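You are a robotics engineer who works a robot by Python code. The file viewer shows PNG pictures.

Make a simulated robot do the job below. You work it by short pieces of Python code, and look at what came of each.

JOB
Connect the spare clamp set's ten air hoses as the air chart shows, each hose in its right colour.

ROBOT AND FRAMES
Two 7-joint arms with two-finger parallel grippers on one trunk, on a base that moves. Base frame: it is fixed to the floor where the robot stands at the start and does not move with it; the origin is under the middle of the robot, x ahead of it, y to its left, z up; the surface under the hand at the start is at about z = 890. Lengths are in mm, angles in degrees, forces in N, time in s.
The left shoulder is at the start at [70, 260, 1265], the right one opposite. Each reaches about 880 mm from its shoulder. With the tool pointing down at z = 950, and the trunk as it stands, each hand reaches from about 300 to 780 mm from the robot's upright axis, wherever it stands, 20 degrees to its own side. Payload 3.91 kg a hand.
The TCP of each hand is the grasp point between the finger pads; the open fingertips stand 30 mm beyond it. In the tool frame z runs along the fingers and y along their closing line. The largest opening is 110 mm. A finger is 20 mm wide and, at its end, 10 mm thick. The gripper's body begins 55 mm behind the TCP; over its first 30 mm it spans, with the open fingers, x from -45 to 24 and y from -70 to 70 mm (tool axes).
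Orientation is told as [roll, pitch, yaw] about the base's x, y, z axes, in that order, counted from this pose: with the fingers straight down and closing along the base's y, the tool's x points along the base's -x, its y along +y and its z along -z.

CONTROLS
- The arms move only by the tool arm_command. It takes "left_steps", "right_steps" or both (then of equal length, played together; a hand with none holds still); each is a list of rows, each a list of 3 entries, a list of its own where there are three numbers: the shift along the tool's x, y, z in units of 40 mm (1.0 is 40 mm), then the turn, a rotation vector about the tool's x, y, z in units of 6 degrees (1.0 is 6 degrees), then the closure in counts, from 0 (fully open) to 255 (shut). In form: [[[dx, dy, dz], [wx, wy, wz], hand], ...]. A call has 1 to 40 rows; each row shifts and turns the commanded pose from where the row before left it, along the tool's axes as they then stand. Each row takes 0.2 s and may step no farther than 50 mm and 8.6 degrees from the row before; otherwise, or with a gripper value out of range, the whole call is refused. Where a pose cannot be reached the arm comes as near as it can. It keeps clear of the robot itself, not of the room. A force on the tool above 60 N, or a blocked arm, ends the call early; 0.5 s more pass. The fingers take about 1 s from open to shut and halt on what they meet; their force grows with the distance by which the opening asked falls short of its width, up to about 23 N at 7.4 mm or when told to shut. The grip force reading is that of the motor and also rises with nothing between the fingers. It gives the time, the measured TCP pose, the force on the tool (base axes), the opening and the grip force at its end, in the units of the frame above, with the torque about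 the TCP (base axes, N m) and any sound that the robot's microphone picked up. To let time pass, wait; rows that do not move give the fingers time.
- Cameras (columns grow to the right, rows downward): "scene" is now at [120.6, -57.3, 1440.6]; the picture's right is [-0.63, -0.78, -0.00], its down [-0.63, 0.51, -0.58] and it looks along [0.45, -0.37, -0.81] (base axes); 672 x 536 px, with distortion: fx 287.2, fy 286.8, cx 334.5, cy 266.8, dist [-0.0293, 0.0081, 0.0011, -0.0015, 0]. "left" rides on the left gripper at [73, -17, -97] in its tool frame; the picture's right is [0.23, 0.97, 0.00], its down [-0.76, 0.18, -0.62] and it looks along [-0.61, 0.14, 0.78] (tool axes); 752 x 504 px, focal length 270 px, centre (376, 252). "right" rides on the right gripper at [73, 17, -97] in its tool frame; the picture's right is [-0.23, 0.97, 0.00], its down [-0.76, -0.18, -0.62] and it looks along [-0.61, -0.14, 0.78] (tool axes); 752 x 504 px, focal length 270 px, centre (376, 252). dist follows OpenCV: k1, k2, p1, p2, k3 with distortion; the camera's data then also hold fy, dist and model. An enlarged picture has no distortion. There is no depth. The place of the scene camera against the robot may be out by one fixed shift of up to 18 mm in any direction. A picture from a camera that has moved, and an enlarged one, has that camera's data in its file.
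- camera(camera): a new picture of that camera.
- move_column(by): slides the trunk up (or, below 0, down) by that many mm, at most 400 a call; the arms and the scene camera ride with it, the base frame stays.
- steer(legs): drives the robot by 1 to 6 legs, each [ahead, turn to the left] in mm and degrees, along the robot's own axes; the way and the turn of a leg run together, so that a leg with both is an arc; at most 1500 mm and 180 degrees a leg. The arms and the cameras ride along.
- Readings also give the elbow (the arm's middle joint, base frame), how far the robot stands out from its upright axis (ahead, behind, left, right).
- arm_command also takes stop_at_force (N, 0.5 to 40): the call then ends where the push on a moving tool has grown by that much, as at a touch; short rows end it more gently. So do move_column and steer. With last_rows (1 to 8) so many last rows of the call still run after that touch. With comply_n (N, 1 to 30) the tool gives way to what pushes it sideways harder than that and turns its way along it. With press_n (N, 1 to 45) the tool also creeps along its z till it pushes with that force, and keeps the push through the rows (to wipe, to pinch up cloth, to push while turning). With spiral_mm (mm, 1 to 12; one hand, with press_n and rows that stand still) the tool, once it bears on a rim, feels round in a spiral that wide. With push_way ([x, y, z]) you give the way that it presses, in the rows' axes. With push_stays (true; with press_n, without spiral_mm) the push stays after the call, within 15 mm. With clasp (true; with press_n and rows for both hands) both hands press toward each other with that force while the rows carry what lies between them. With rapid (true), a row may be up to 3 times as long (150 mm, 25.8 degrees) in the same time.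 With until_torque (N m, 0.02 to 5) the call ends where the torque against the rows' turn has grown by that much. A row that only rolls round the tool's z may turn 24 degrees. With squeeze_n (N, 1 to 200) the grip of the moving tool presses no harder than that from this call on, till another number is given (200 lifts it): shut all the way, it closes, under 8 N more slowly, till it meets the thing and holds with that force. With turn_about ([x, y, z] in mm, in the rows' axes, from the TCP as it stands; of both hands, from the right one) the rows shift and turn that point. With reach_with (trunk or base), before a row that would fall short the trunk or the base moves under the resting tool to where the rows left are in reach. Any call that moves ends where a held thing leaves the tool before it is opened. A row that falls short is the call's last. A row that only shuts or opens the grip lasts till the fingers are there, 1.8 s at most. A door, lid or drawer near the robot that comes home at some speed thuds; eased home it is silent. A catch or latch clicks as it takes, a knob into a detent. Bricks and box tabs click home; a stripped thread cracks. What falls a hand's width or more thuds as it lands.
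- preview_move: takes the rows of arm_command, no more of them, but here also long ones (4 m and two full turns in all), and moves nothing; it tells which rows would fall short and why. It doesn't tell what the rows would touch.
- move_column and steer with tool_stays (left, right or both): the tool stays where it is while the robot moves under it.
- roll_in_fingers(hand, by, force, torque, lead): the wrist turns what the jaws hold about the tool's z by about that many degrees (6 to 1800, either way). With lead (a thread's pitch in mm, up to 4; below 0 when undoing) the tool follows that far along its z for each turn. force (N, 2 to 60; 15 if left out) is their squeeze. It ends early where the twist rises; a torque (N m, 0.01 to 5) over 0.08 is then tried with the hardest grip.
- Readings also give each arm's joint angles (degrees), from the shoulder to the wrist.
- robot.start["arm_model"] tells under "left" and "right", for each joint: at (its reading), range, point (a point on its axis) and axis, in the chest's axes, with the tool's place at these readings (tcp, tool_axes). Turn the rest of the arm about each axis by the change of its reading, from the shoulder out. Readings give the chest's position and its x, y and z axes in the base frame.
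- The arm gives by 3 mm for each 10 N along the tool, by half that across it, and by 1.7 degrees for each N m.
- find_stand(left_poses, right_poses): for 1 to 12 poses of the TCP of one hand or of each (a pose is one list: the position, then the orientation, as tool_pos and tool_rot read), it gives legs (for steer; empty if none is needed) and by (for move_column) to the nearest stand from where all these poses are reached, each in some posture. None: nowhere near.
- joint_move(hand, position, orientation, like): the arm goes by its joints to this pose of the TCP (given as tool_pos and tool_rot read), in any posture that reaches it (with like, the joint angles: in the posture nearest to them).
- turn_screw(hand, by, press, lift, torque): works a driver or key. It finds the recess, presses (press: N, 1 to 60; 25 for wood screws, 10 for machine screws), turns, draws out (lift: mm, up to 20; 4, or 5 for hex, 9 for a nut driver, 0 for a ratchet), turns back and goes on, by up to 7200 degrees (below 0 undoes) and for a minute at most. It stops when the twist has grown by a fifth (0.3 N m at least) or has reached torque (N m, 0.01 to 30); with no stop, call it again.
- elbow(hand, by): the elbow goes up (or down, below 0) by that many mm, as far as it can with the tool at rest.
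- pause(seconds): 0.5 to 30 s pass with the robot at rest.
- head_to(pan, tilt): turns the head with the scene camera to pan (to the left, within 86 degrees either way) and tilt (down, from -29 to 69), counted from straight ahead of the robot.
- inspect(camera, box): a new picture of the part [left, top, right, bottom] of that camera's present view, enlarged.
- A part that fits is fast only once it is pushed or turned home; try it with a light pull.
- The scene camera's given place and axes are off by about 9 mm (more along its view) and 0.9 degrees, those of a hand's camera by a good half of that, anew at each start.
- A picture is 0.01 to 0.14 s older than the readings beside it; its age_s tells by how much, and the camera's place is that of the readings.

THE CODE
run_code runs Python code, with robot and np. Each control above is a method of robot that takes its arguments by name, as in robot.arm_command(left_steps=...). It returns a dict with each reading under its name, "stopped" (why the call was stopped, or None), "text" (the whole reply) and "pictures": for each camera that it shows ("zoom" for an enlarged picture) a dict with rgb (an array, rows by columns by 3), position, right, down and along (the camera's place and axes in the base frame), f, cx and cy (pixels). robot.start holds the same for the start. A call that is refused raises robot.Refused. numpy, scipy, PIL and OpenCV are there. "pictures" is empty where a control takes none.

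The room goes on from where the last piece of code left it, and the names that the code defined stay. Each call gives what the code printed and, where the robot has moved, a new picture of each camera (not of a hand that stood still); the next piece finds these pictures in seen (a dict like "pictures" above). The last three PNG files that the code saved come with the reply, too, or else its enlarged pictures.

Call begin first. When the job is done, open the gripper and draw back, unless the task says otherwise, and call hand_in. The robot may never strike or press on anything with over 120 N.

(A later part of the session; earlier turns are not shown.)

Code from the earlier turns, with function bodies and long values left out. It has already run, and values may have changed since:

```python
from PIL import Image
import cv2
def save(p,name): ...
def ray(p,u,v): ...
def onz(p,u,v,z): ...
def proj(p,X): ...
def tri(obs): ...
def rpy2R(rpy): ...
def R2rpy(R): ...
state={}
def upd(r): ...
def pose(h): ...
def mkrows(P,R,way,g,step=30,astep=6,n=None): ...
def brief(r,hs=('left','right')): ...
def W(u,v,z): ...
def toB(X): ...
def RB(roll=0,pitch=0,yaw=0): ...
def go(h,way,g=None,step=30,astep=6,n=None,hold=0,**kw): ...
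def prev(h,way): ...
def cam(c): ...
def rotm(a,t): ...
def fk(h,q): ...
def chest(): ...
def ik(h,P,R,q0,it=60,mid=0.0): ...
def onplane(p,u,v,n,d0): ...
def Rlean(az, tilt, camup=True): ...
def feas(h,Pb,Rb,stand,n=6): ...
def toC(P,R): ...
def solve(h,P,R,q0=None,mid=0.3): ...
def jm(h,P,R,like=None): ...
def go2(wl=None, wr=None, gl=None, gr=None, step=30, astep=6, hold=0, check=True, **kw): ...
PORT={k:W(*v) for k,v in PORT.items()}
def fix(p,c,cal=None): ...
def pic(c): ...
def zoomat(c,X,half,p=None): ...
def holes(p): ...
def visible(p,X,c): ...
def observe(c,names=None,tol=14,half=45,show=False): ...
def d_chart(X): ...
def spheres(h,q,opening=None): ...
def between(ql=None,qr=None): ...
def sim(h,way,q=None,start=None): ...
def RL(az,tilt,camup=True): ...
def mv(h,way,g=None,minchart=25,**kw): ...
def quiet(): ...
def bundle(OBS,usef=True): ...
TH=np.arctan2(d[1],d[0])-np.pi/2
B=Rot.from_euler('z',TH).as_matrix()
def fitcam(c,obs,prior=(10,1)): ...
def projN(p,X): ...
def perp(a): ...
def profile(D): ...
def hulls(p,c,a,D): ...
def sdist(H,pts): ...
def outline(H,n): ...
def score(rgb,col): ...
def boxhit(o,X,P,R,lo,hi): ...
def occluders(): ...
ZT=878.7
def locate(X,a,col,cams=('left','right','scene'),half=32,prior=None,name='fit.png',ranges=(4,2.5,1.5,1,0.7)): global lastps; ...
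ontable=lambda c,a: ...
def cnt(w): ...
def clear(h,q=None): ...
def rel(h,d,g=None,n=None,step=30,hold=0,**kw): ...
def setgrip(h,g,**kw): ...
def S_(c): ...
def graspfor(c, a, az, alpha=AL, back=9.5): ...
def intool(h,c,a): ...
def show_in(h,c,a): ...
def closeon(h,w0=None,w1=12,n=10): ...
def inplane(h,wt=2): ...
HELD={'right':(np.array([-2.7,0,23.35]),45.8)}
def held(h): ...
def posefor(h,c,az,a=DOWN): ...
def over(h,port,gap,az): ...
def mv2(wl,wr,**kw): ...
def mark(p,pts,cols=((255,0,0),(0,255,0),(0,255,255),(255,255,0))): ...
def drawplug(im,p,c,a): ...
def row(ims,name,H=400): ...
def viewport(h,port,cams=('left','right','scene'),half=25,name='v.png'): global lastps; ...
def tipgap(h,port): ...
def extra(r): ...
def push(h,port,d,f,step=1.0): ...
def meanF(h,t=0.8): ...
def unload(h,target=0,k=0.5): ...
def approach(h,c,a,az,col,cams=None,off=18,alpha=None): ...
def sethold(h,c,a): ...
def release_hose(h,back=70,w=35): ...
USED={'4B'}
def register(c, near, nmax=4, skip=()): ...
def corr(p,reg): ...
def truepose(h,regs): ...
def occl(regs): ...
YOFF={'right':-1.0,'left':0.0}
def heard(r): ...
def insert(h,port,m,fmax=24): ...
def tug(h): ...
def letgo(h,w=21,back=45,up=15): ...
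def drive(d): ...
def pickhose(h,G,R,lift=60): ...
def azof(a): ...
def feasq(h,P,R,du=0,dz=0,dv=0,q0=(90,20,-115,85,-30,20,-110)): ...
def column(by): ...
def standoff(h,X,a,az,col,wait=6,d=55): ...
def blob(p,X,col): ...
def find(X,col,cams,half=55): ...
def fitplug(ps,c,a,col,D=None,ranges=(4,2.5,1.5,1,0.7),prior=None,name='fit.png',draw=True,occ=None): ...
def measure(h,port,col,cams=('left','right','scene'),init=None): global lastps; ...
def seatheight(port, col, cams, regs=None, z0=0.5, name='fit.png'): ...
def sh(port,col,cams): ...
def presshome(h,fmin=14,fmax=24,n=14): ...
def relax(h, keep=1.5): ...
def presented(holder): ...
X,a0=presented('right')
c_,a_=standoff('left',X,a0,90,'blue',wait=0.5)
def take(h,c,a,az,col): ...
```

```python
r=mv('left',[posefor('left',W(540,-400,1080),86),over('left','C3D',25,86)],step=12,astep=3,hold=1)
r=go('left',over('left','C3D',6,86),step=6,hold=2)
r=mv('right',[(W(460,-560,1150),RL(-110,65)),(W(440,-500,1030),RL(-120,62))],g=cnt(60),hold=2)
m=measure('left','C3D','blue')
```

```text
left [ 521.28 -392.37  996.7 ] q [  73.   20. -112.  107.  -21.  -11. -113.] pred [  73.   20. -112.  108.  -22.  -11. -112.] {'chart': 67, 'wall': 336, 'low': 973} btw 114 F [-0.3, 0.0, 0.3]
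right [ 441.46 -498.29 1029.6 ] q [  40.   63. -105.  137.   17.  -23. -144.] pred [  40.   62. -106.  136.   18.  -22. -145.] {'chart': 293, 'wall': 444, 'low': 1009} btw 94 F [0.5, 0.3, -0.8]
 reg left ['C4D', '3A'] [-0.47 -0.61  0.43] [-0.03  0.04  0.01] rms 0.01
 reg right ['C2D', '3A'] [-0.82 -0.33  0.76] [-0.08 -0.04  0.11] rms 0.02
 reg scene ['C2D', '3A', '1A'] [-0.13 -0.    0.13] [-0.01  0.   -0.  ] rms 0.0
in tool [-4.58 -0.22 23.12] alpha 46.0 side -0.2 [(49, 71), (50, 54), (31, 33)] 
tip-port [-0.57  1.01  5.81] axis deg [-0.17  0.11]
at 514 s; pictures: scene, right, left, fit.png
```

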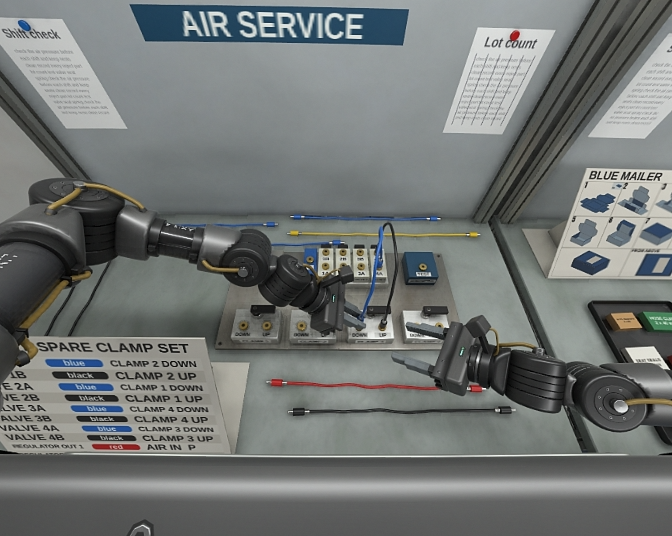

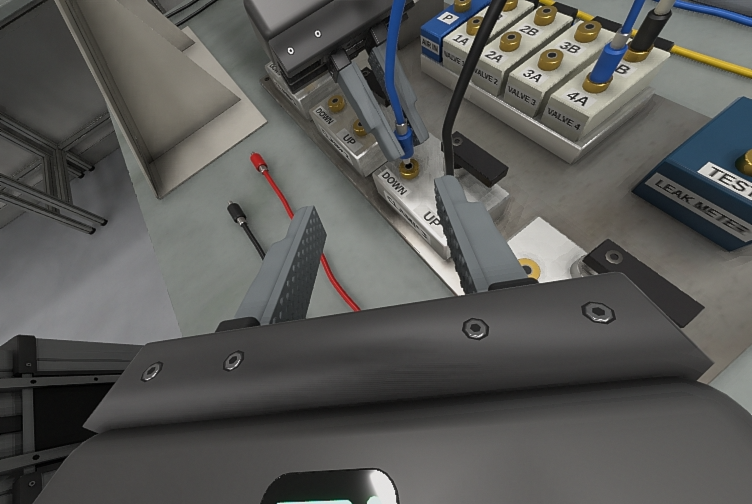

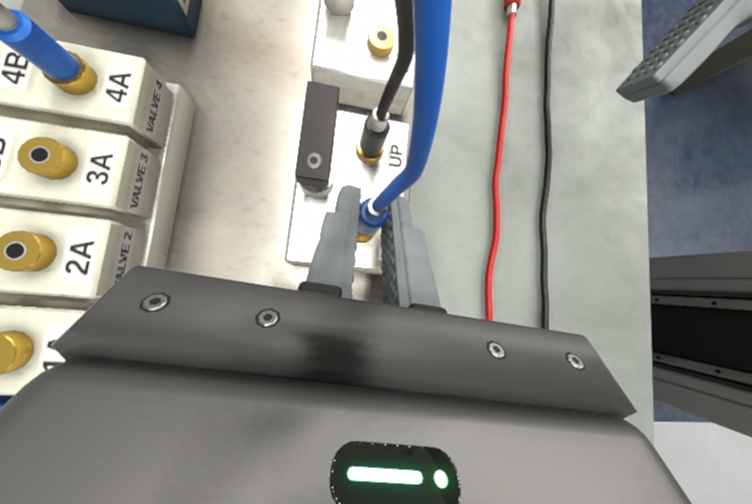

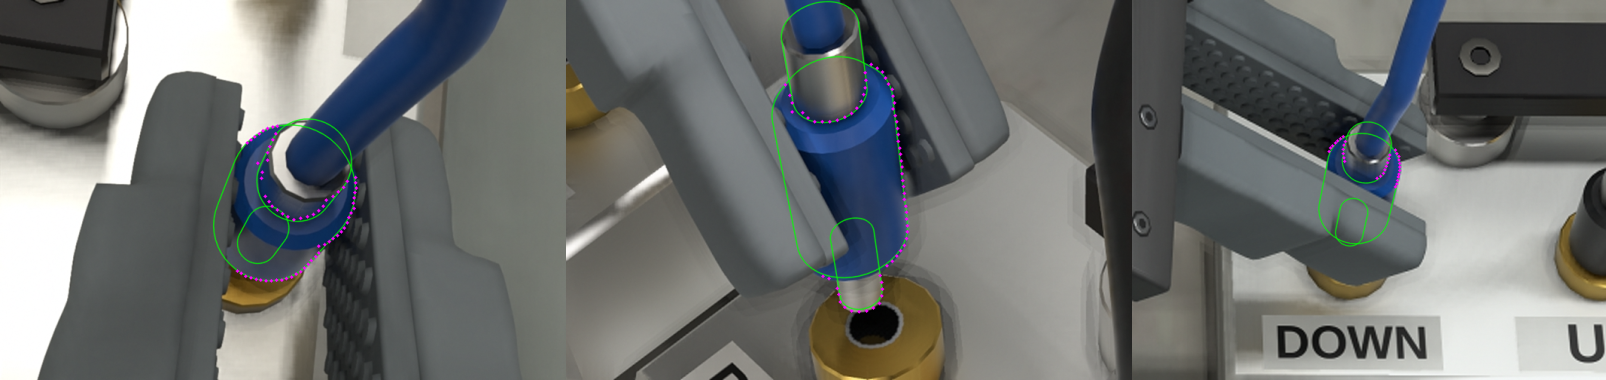

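```python
def insert(h,port,m,fmax=24):
    e=PORT[port]-m['tip'];gap=-e[2];HELD[h]=(m['o'],m['al']);z0=pose(h)[0][2]-gap
    r=rel(h,[e[0],e[1],0],step=2,hold=2);snap=False
    r=rel(h,[0,0,-(gap+2)],step=1.0,stop_at_force=5);F=meanF(h,0.6);log=[]
    for i in range(16):
        dep=z0-pose(h)[0][2];hs=heard(r);log.append('%.1f:%.1f%s'%(dep,F[2],hs[0][6:] if hs else ''))
        if any('snap' in x for x in hs):snap=True
        if snap and F[2]>14.5:break
        if (F[2]>6.5 and dep<1.8) or F[2]>fmax:
            print('  blocked',log,toB(F));relax(h);return False
        r=rel(h,[F[0]*0.12,F[1]*0.12,-2.2],step=0.75,hold=3);F=np.array(r[h+'_mean force'])
    print('  depth:force',log);print('  rest',relax(h));return snap
ok=insert('left','C3D',m);print(ok)
if ok:
    letgo('left',w=23);USED.add('C3D');print('C3D',sh('C3D','blue',['right','scene']))
    r=mv('left',[(W(560,-300,1080),RL(86,46)),(W(600,-220,1200),RL(86,46))],step=15)
```

```text
depth:force ['2.0:0.7', '4.4:3.2', '6.2:3.4', '7.7:6.9', '7.2:9.2', '8.2:11.8', '12.1:8.9 snap', '12.6:13.7', '13.1:17.8']
  rest [-0.79 -1.29  2.41]
True
left w 22.4 []
C3D (np.float64(-0.04), [(83, 84), (82, 90)])
left [ 602.28 -219.96 1200.5 ] q [ 101.   46. -106.  116.  -36.   21. -106.] pred [ 100.   46. -106.  115.  -36.   20. -106.] {'chart': 120, 'wall': 254, 'low': 1175} btw 307 F [0.5, 0.6, 0.2]
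at 540 s; pictures: scene, left, fit.png
```

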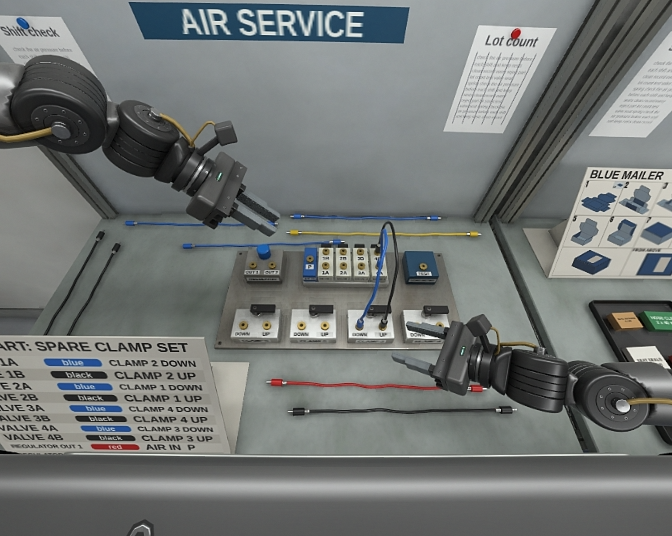

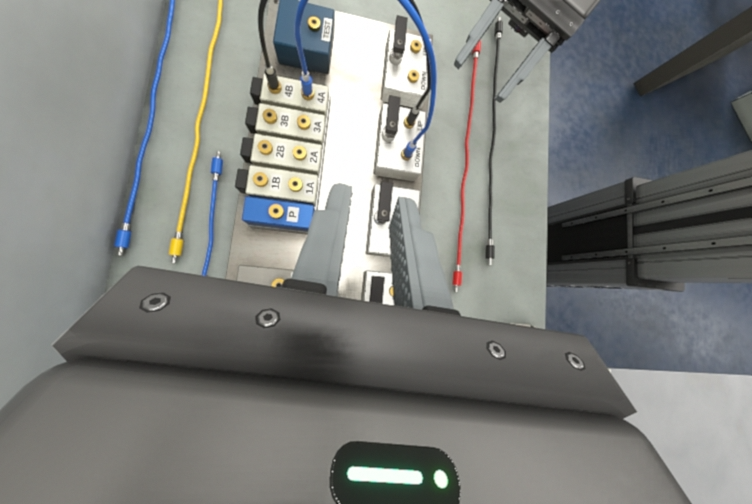

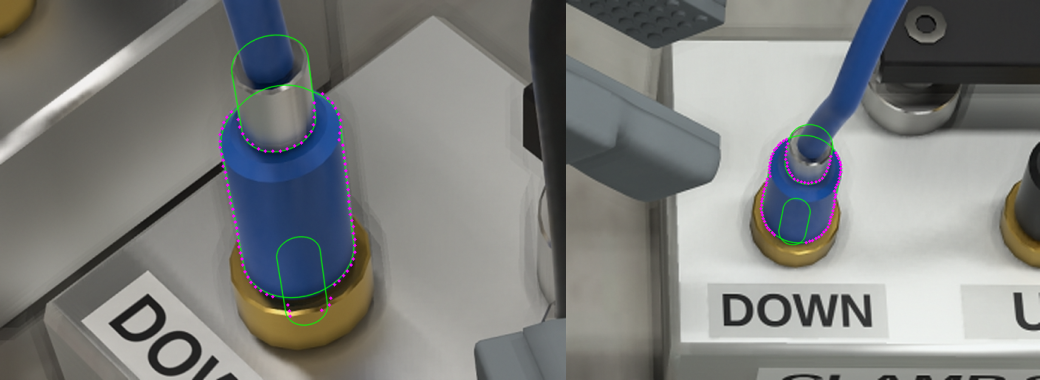

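```python
r=mv('right',[(W(480,-640,1120),RL(-100,45)),(W(700,-700,1120),RL(-90,35)),(W(790,-680,1080),RL(-100,30))],g=cnt(60),hold=2)
zr=zoomat('right',W(915,-660,885),60);save(zr,'a.png');zs_=zoomat('scene',W(915,-660,885),60);save(zs_,'b.png')
zw=zoomat('scene',W(900,-450,885),230);save(zw,'c.png')
```

```text
right [ 789.09 -680.66 1080.5 ] q [  88.   34. -106.   50.  -60.   36. -147.] pred [  89.   34. -106.   50.  -60.   36. -146.] {'chart': 495, 'wall': 77, 'low': 1052} btw 404 F [-0.2, -0.2, -0.6]
at 545 s; pictures: scene, right, a.png, b.png, c.png
```

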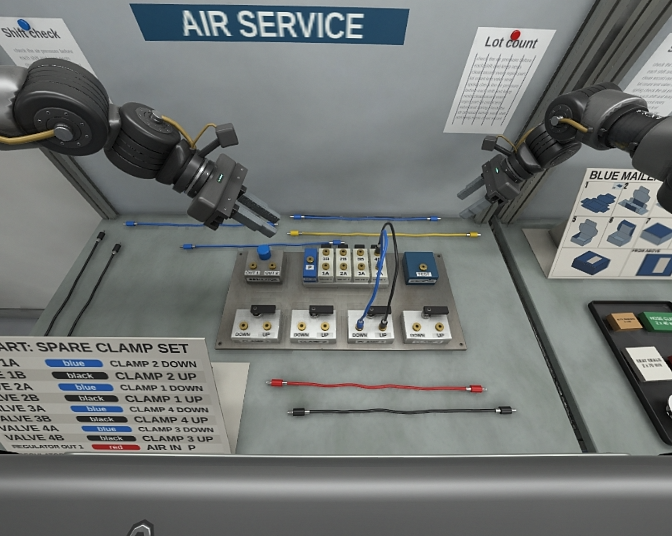

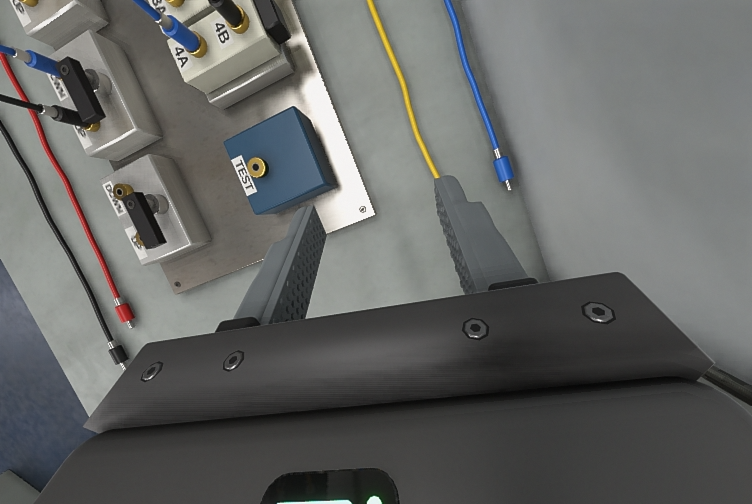

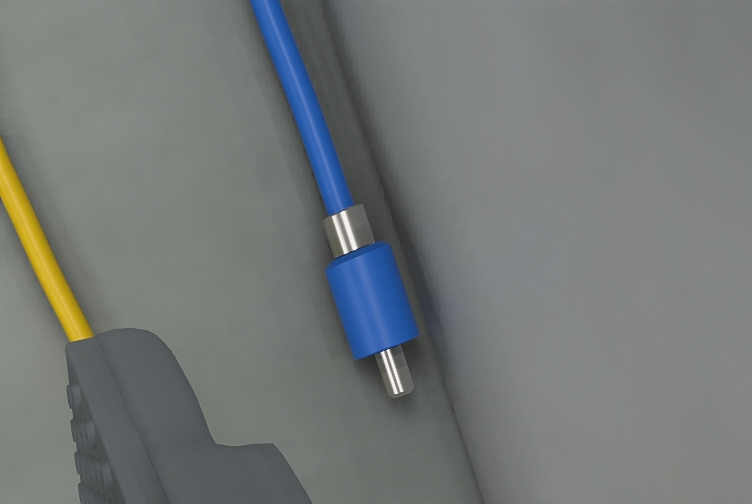

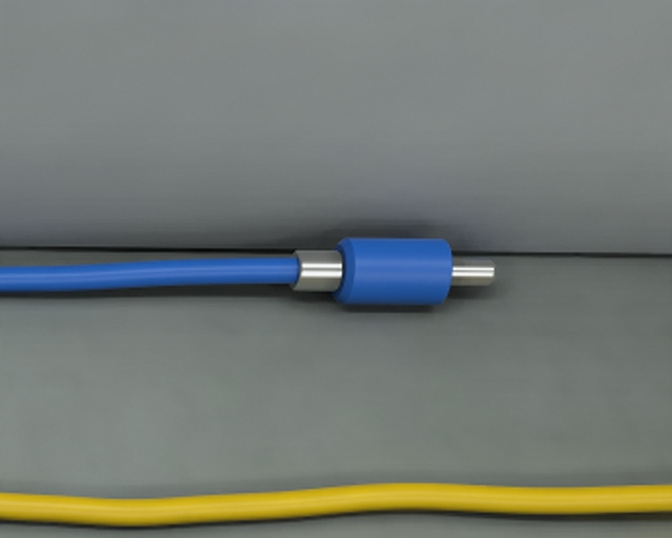

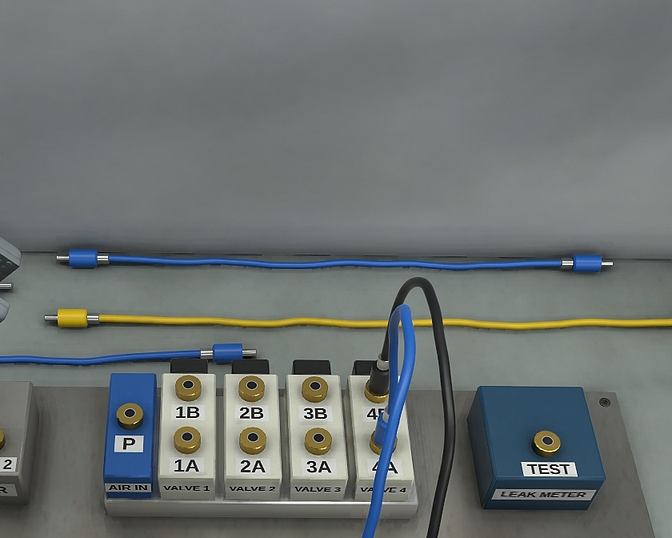

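```python
print('wall foot',[toB(onz(zr,*uv,ZT)).round(1) for uv in[(455,415),(482,500),(345,70)]],[toB(onz(zs_,*uv,ZT)).round(1) for uv in[(100,248),(600,254)]])
cR,aR,inl=fitplug([zr,zs_],tri([(zr,373,302),(zs_,395,271)])[0],-B[:,1],'blue',prior=ontable,draw=False);print(toB(cR),toB(aR),inl)
def trace(p,col,x0,x1,y0,y1,step=20,z=ZT+3):
    s=score(p['rgb'],col);out=[]
    for x in range(x0,x1,step):
        w=np.clip(s[y0:y1,x]-0.35,0,None)
        if w.sum()>0:out.append(toB(onz(p,x,y0+(w*np.arange(len(w))).sum()/w.sum(),z))[:2])
    return np.array(out)
print(trace(zw,'blue',115,560,245,280).round(0).T)
print('yellow',trace(zw,'yellow',110,670,305,340,40).round(0).T)
# the gripper's own width, from the other hand's picture
p=pic('left');Pr,Rr_=pose('right');z=zoomat('left',Pr+Rr_@[0,0,-55],110,p);save(z,'a.png')
r=setgrip('right',0);z2=zoomat('left',Pr+Rr_@[0,0,-55],110,p)
im=z2['rgb'].copy()
for y in(-70,70):
    for x in(-24,24):
        for zz in(-55,-85):
            u,v=proj(z2,Pr+Rr_@[x,y,zz]);cv2.circle(im,(int(u),int(v)),2,(255,0,0),-1)
Image.fromarray(im).save('b.png')
```

```text
wall foot [array([ 923.2, -703.8,  878.7]), array([ 923.1, -726. ,  878.7]), array([ 923.4, -617. ,  878.7])] [array([ 925.4, -608.5,  878.7]), array([ 925.3, -725.5,  878.7])]
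[ 909.89 -669.98  888.1 ] [ 0.01 -1.   -0.  ] [(68, 68), (82, 82)]
[[ 916.  915.  914.  913.  913.  914.  913.  911.  910.  910.  911.  913.  914.  913.  913.  913.  912.  910.  912.  913.  914.  915.  916.]
 [-258. -276. -294. -311. -329. -346. -364. -381. -399. -416. -434. -452. -469. -487. -505. -522. -540. -557. -575. -593. -611. -629. -647.]]
yellow [[ 845.  844.  844.  843.  841.  845.  842.  845.  845.  842.  844.  847.  846.]
 [-258. -292. -325. -359. -393. -426. -460. -528. -561. -595. -629. -664. -698.]]
at 546 s; pictures: scene, right, a.png, b.png
```

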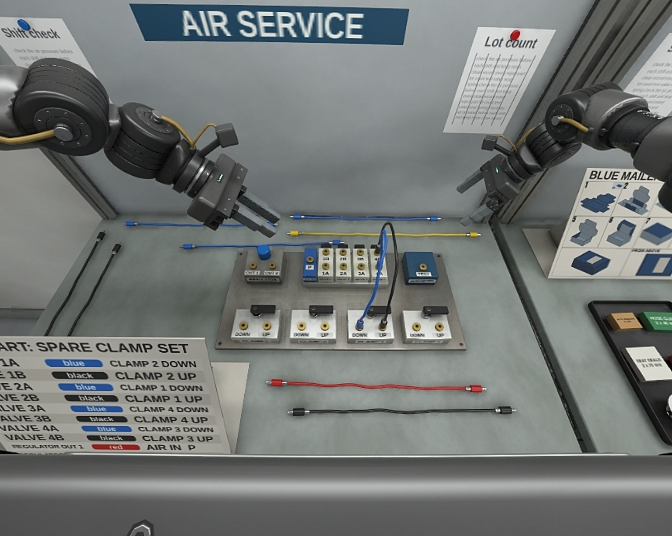

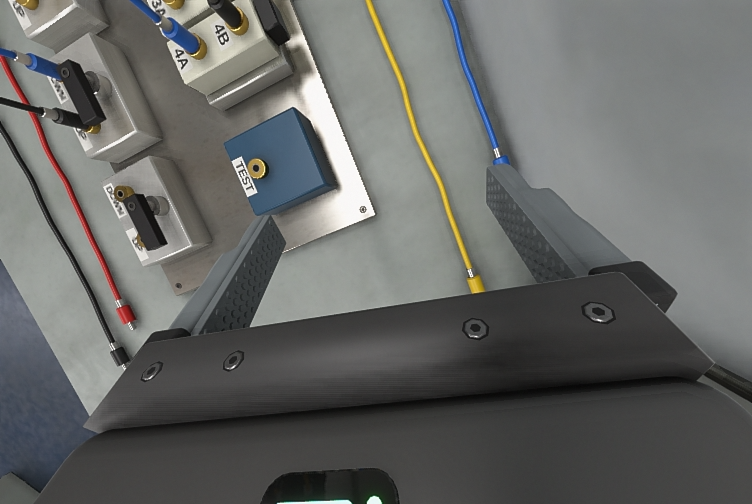

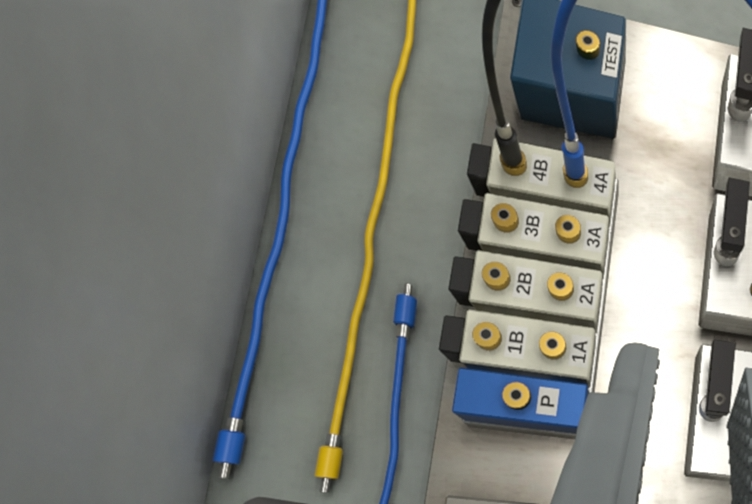

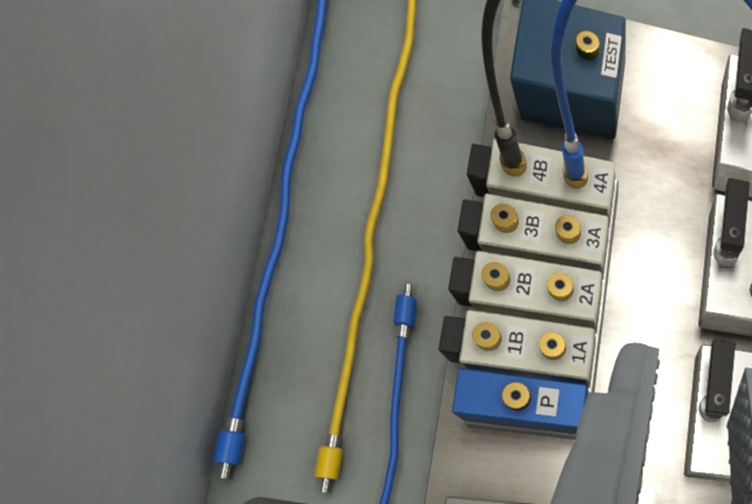

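```python
WALL=922
def clear(h,q=None):
    s=spheres(h,state[h+'_joint angles'] if q is None else q);b=s[:,:3]@B
    return dict(chart=round(float((d_chart(s[:,:3])-s[:,3]).min())),wall=round(float((WALL-b[:,0]-s[:,3]).min())),low=round(float((b[:,2]-s[:,3]).min())))
def drive(d):
    c,C=chest();f=C[:,0].copy();f[2]=0;mn=1e9
    for t in np.linspace(0,1,8):
        for h in('left','right'):
            s=spheres(h,state[h+'_joint angles']);X=s[:,:3]+f*d*t;mn=min(mn,(d_chart(X)-s[:,3]).min(),(WALL-(X@B)[:,0]-s[:,3]).min())
    if mn<25:print('NOT DRIVEN',mn);return None
    r=upd(robot.steer(legs=[[float(d),0]]));print('stand',toB(chest()[0]),'heading',r['robot x, y, heading'][2]-np.degrees(TH),'min clear',round(mn),r['stopped'],heard(r));return r
r=mv('right',[(W(720,-700,1150),RL(-110,35))],g=255)
r=mv('left',[(W(600,-220,1300),RL(86,40))])
column(-60);drive(50)
Rk=RL(-150,57)
def tipto(T,R): return (T-R@[-10,0,30.5],R)      # middle of the shut fingertips' lower edge at T
way=[(W(800,-620,1050),RL(-130,50)),tipto(W(880,-560,930),Rk)]
print(prev('right',way+[tipto(W(908,-560,880),Rk)]),sim('right',way+[tipto(W(908,-560,880),Rk)]))
```

```text
right [ 719.23 -699.7  1149.8 ] q [  89.   55.  -91.   84.  -61.   22. -126.] pred [  88.   55.  -89.   84.  -62.   22. -127.] {'chart': 495, 'wall': 142, 'low': 1122} btw 404 F [-0.1, -0.6, -0.2]
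left [ 601.45 -219.75 1300.7 ] q [ 114.   44. -101.  115.  -46.   29.  -97.] pred [ 115.   44. -102.  115.  -45.   29.  -96.] {'chart': 193, 'wall': 243, 'low': 1275} btw 404 F [0.5, 0.6, -0.1]
chest [ 123.36 -348.07 1327.3 ] None
stand [ 179.54 -348.13 1326.8 ] heading -0.3539396597892832 min clear 92 None []
every row is in reach (array([  56.,   35.,  -84.,   71.,   -8.,  -11., -108.]), np.float64(0.0), {'chart': 451, 'wall': 3, 'low': 883, 'other': 369})
at 551 s; pictures: scene, right, left
```

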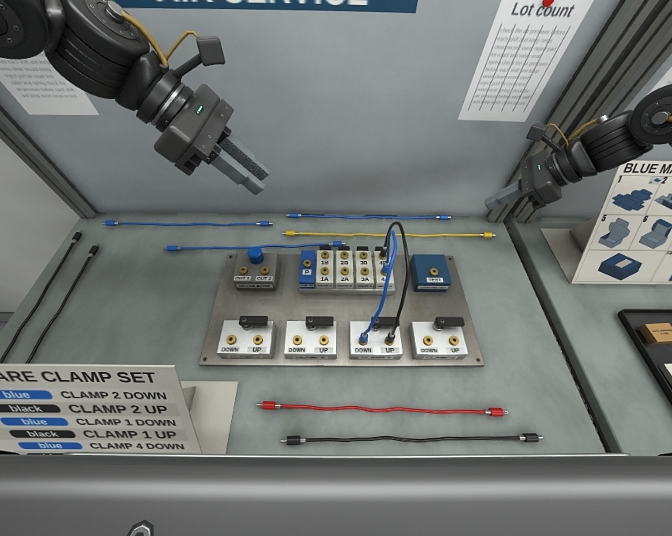

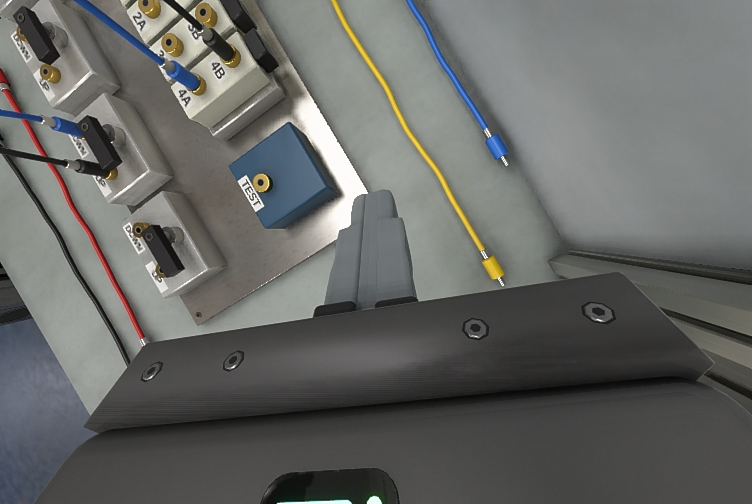

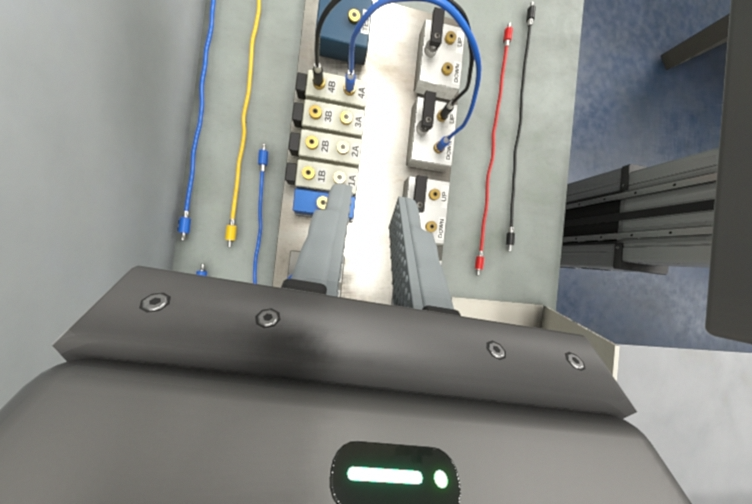

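```python
r=mv('right',way,hold=1,step=20)
r=go('right',tipto(W(895,-562,897),Rk),step=8,hold=2,stop_at_force=4)
zr=zoomat('right',W(912,-562,882),40);save(zr,'a.png');zs_=zoomat('scene',W(912,-562,885),45);save(zs_,'b.png')
print(trace(zs_,'blue',20,660,200,330,40).round(1).T)
```

```text
right [ 858.82 -571.17  956.8 ] q [  58.   42.  -82.   85.  -12.  -19. -105.] pred [  58.   42.  -83.   86.  -11.  -19. -105.] {'chart': 455, 'wall': 34, 'low': 937} btw 369 F [-0.2, -0.7, -0.2]
[[ 912.9  913.4  913.5  913.   912.   911.2  910.7  910.5]
 [-502.1 -509.9 -517.7 -525.4 -533.  -540.7 -548.4 -556.1]]
at 557 s; pictures: scene, right, left, a.png, b.png
```

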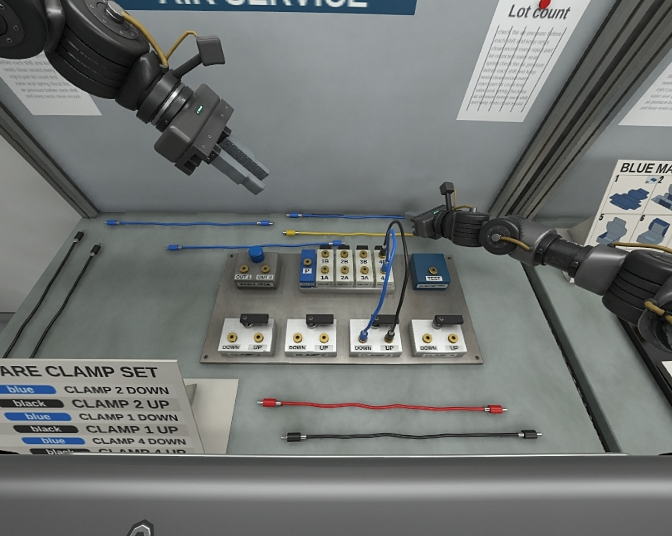

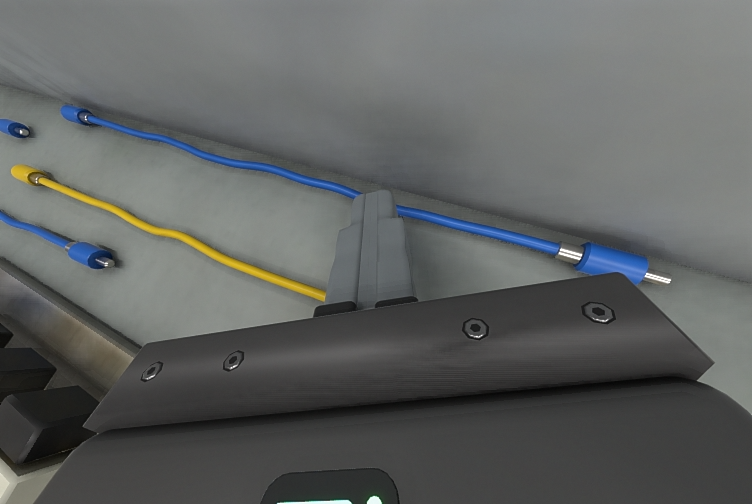

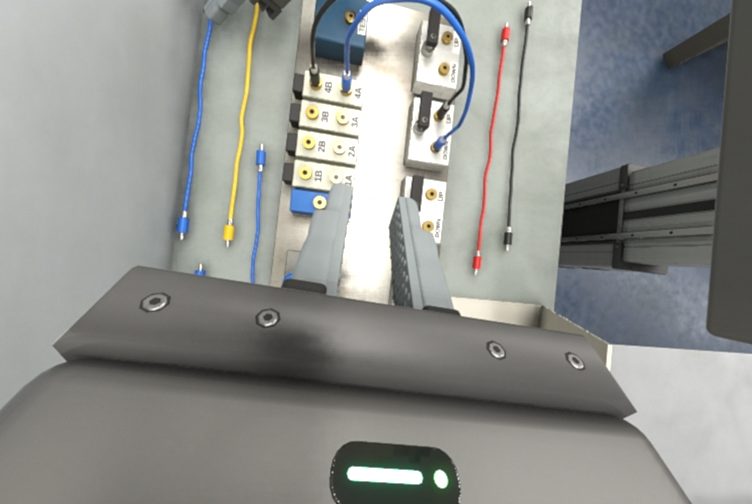

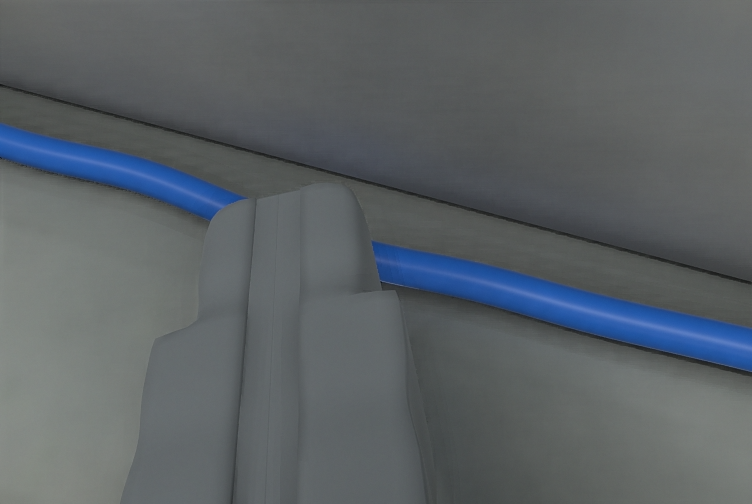

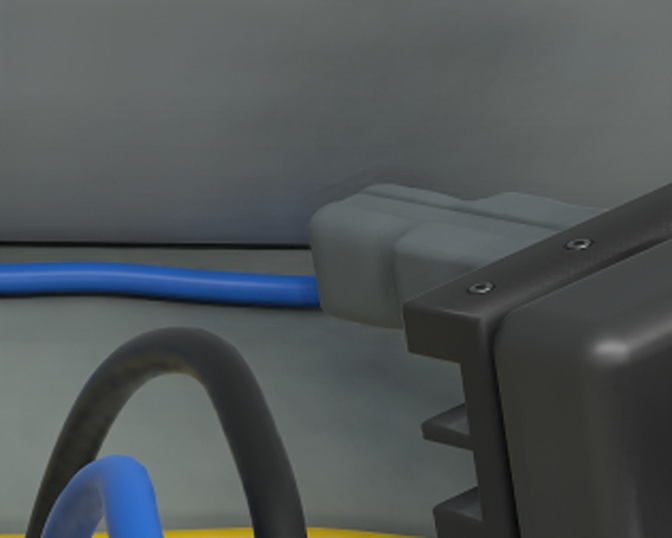

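```python
def tipnow(h='right'):
    P,R=pose(h);return toB(P+R@[-10,0,30.5])
r=go('right',tipto(W(903,-560,890),Rk),step=3,hold=1,stop_at_force=2.5);print(tipnow())
r=rel('right',W(12,0,0),step=0.8,stop_at_force=2.2);print(tipnow(),toB(meanF('right')))
r=rel('right',W(-0.8,0,0),step=0.8);print(tipnow(),toB(meanF('right')))
r=rel('right',W(0,0,-12),step=0.8,stop_at_force=3);print(tipnow(),toB(meanF('right')))
zr=zoomat('right',W(912,-562,882),40);save(zr,'a.png')
```

```text
[ 902.29 -561.35  890.67]
STOPPED stopped in row 14 (right hand): the force on the tool changed by as much as was asked; the commanded pose now lies on the row's line, as far along as the tool got
[ 911.79 -561.12  891.1 ] [-0.59  0.35  0.28]
[ 909.75 -560.69  889.77] [-0.35 -0.19 -0.01]
STOPPED stopped in row 10 (right hand): the force on the tool changed by as much as was asked; the commanded pose now lies on the row's line, as far along as the tool got
[ 908.47 -562.79  886.1 ] [-0.2   0.4   1.62]
at 568 s; pictures: scene, right, a.png
```

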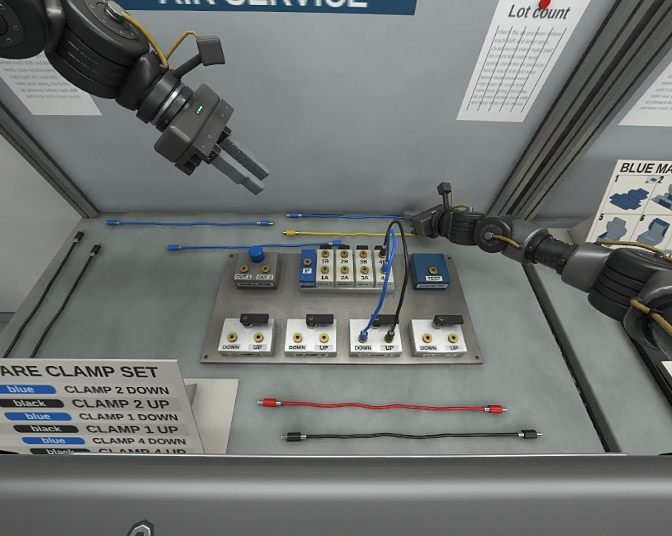

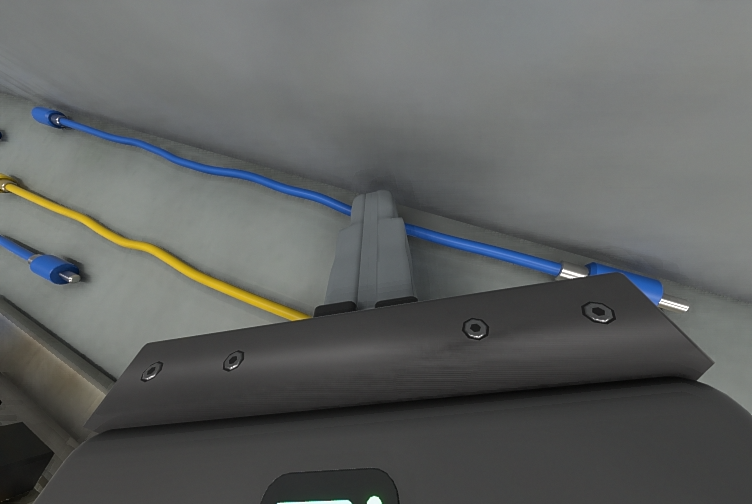

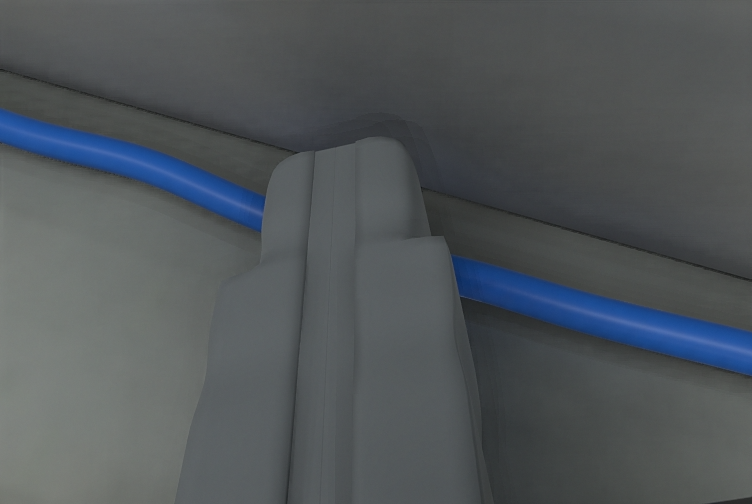

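```python
r=rel('right',W(-6,0,-1.5),step=1,hold=2);print(tipnow(),toB(meanF('right')))
r=rel('right',W(-14,0,0),step=1.5,hold=2,stop_at_force=8);print(tipnow(),toB(meanF('right')))
```

```text
[ 903.47 -561.93  884.94] [1.35 0.25 2.96]
[ 890.32 -561.4   885.97] [1.76 0.08 3.53]
at 575 s; pictures: scene, right
```

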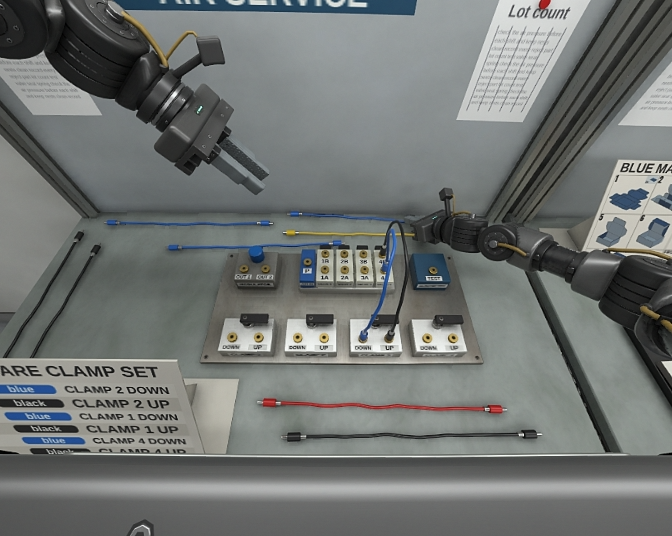

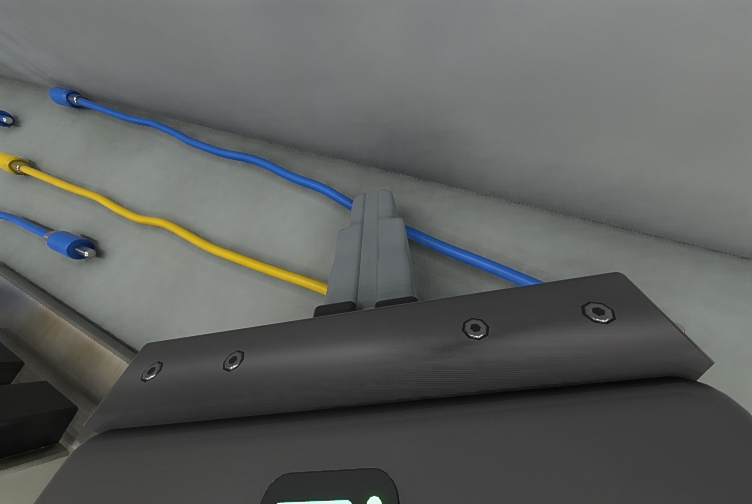

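```python
r=rel('right',[0,0,25],step=6)
def rake(u0,v,u1,name=''):
    r=go('right',tipto(W(u0,v,905),Rk),step=15,hold=1,stop_at_force=5)
    r=go('right',tipto(W(u0,v,888),Rk),step=5,hold=1,stop_at_force=4)
    r=rel('right',[0,0,-12],step=1,stop_at_force=2.5);print(name,'touch',tipnow())
    r=rel('right',[0,0,1.0]);r=rel('right',W(u1-u0,0,0),step=2.5,stop_at_force=7);print(tipnow(),toB(meanF('right')))
    r=rel('right',W(4,0,25),step=6)
print(sim('right',[tipto(W(858,-695,905),Rk),tipto(W(805,-695,880),Rk)]))
rake(857,-695,806,'yellow')
r=mv('right',[(W(770,-700,1040),RL(-110,35))],hold=1)
```

```text
(array([  47.,   57.,  -83.,   86.,   -2.,   -5., -111.]), np.float64(0.0), {'chart': 455, 'wall': 29, 'low': 883, 'other': 404})
STOPPED stopped in row 10 (right hand): the force on the tool changed by as much as was asked; the commanded pose now lies on the row's line, as far along as the tool got
yellow touch [ 856.22 -698.49  882.43]
[ 805.62 -697.45  883.7 ] [0.   0.04 0.29]
right [ 768.04 -700.7  1039.4 ] q [  82.   55.  -89.   82.  -57.   20. -129.] pred [  82.   54.  -90.   81.  -57.   20. -129.] {'chart': 455, 'wall': 93, 'low': 1014} btw 404 F [0.1, 0.1, -0.4]
at 596 s; pictures: scene, right
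```

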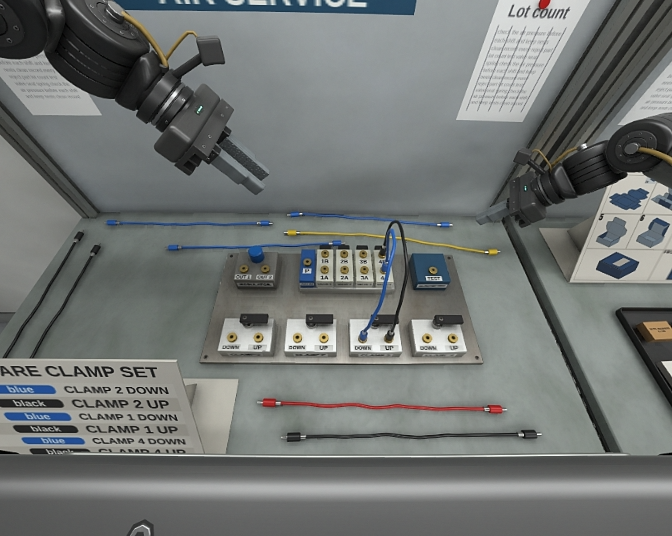

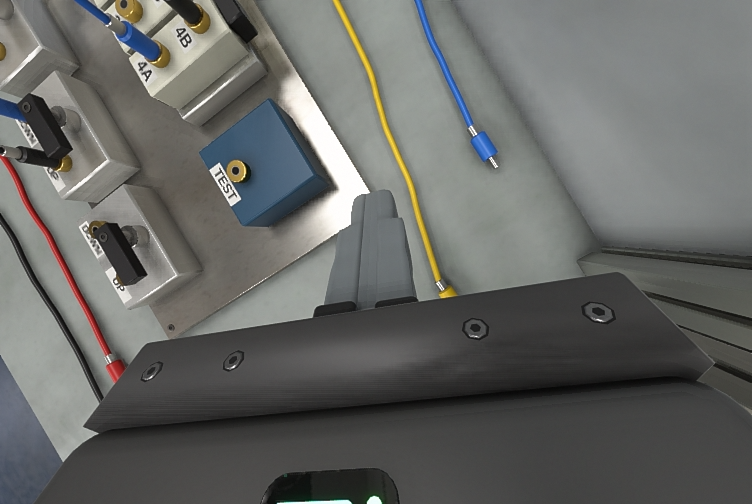

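```python
p=S_('right')
print('blue',[toB(onz(p,*uv,882)).round() for uv in[(425,20),(443,65),(463,110),(484,146)]],'yellow',[toB(onz(p,*uv,882)).round() for uv in[(370,75),(392,145),(413,200),(445,290)]])
r=mv('right',[tipto(W(860,-615,950),Rk)],hold=1)
rake(893,-612,845,'blue')
r=mv('right',[(W(790,-650,1040),RL(-100,20))],g=cnt(24),hold=1)
```

```text
blue [array([ 896., -538.,  882.]), array([ 889., -583.,  882.]), array([ 883., -629.,  882.]), array([ 882., -669.,  882.])] yellow [array([ 827., -549.,  882.]), array([ 810., -619.,  882.]), array([ 800., -676.,  882.]), array([ 781., -770.,  882.])]
right [ 844.   -625.28  976.8 ] q [  57.   50.  -80.   89.  -14.  -15. -105.] pred [  56.   49.  -78.   89.  -15.  -15. -106.] {'chart': 453, 'wall': 51, 'low': 953} btw 404 F [1.1, -0.7, 0.0]
STOPPED stopped in row 7 (right hand): the force on the tool changed by as much as was asked; the commanded pose now lies on the row's line, as far along as the tool got
blue touch [ 892.31 -614.02  884.7 ]
STOPPED stopped in row 19 (right hand): the force on the tool changed by as much as was asked; the commanded pose now lies on the row's line, as far along as the tool got
[ 852.24 -613.26  885.99] [ 0.82 -0.03  2.89]
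right [ 792.38 -650.07 1041.5 ] q [  90.   40.  -97.   74.  -69.   16. -134.] pred [  90.   40.  -97.   73.  -69.   16. -134.] {'chart': 453, 'wall': 62, 'low': 1010} btw 377 F [-0.1, -0.2, -0.4]
at 614 s; pictures: scene, right
```

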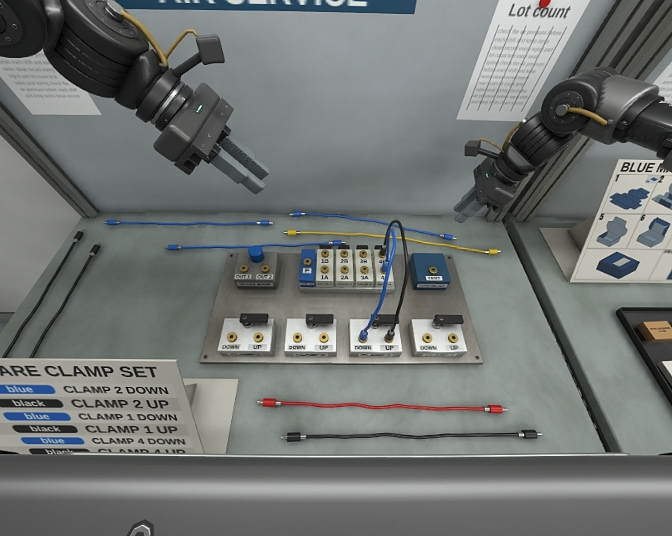

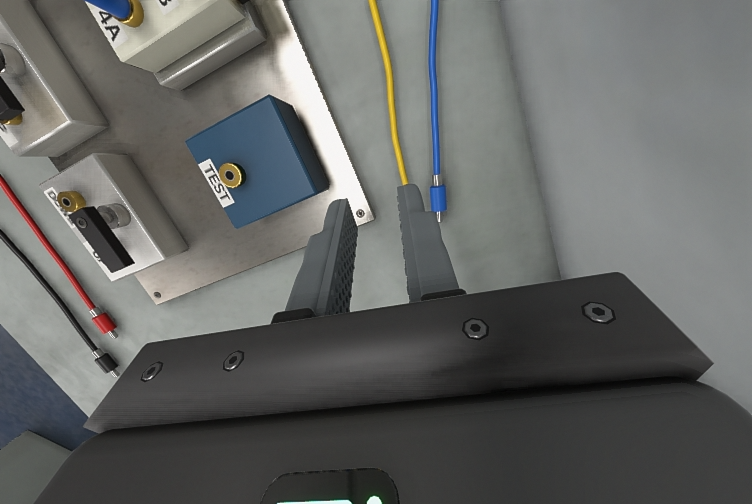

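```python
p=S_('right');X=onz(p,438,198,886);print(toB(X))
print('blue',[toB(onz(p,*uv,883)).round() for uv in[(433,60),(435,120),(436,150)]],'yellow',[toB(onz(p,*uv,882)).round() for uv in[(390,100),(394,140),(402,175)]])
c_,a_,inl=locate(X,W(-0.35,-0.93,0),'blue',cams=('right','scene'),prior=ontable);print(toB(c_),toB(a_),inl,azof(a_))
G=c_-a_*46;Rg=RL(azof(a_),0);Pg=np.r_[G[:2],ZT+31]
print(toB(G),'body corners u',[round(toB(Pg+Rg@[x,y,-55])[0]) for x,y in[(-24,70),(24,70),(-24,-70),(24,-70)]])
print(prev('right',[(Pg+[0,0,40],Rg),(Pg,Rg)]),sim('right',[(Pg+[0,0,40],Rg),(Pg,Rg)]))
print('check ports',observe('scene',['TEST','C4U','O1'],tol=5))
```

```text
[ 833.13 -669.62  886.  ]
blue [array([ 865., -560.,  883.]), array([ 852., -604.,  883.]), array([ 845., -628.,  883.])] yellow [array([ 822., -574.,  882.]), array([ 813., -605.,  882.]), array([ 809., -637.,  882.])]
[ 833.43 -669.6   885.42] [-0.25 -0.97 -0.  ] [(49, 49), (81, 81)] -104.71864989162765
[ 845.12 -625.11  885.56] body corners u [907, 919, 771, 784]
every row is in reach (array([  80.,    7., -119.,   23.,  -67.,   23., -141.]), np.float64(0.1), {'chart': 413, 'wall': 2, 'low': 879, 'other': 321})
check ports {'TEST': (np.float64(0.4), np.float64(8.9)), 'C4U': (np.float64(0.4), np.float64(9.3)), 'O1': (np.float64(0.2), np.float64(8.9))}
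at 614 s; pictures: scene, fit.png
```

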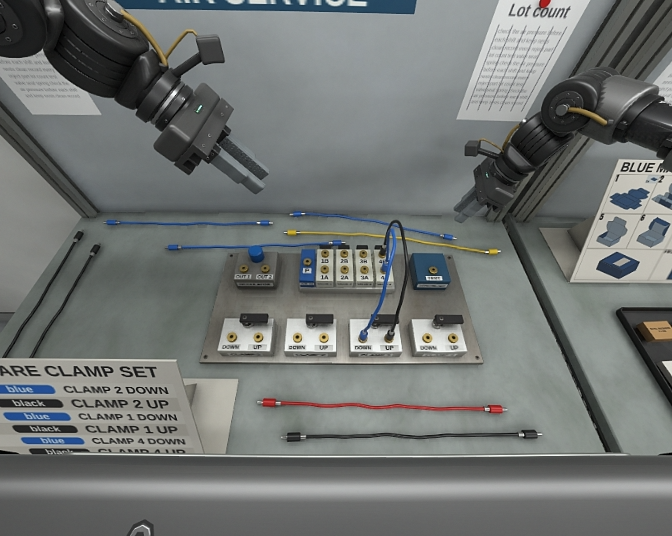

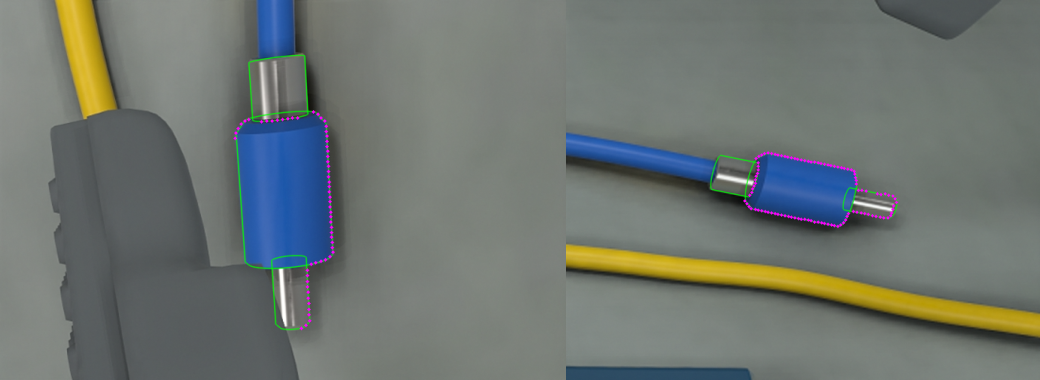

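```python
def pickcollar(h,c,R,lift=60):
    P=np.r_[c[:2],ZT+32.5]-R[:,1]*YOFF[h]*[1,1,0]
    t=prev(h,[(P+[0,0,30],R),(P,R)])
    if 'every row' not in t:print(t);return False
    go(h,(P+[0,0,30],R),g=cnt(25),step=15,hold=1,stop_at_force=6);r=go(h,(P+[0,0,14],R),step=6,hold=1,stop_at_force=4)
    r=go(h,(P,R),step=2,hold=1,stop_at_force=3);print('z',pose(h)[0][2],r[h+'_wrist_force'])
    if r['stopped'] and pose(h)[0][2]>P[2]+3:return False
    r=closeon(h,n=5)
    r=rel(h,[0,0,lift],step=10,hold=1);print('w',r[h+'_gripper_width'],heard(r));return 11<r[h+'_gripper_width']<16
ok=pickcollar('right',c_,RL(azof(a_),0))
if ok:
    r=mv('right',[(W(820,-650,1150),RL(-98,10)),(W(810,-590,1380),RL(-90,25)),(W(805,-560,1480),RL(-90,35))],step=14,astep=4,hold=2)
```

```text
z 911.5 [-1.1, -0.3, 0.3]
right w 13.3 gf 22.9
w 13.3 []
right [ 803.86 -560.76 1480.8 ] q [ 137.   11. -146.   42.  -49.   94. -122.] pred [ 136.   11. -147.   40.  -50.   95. -123.] {'chart': 453, 'wall': 45, 'low': 1267} btw 335 F [0.1, 0.1, -0.4]
at 634 s; pictures: scene, right
```

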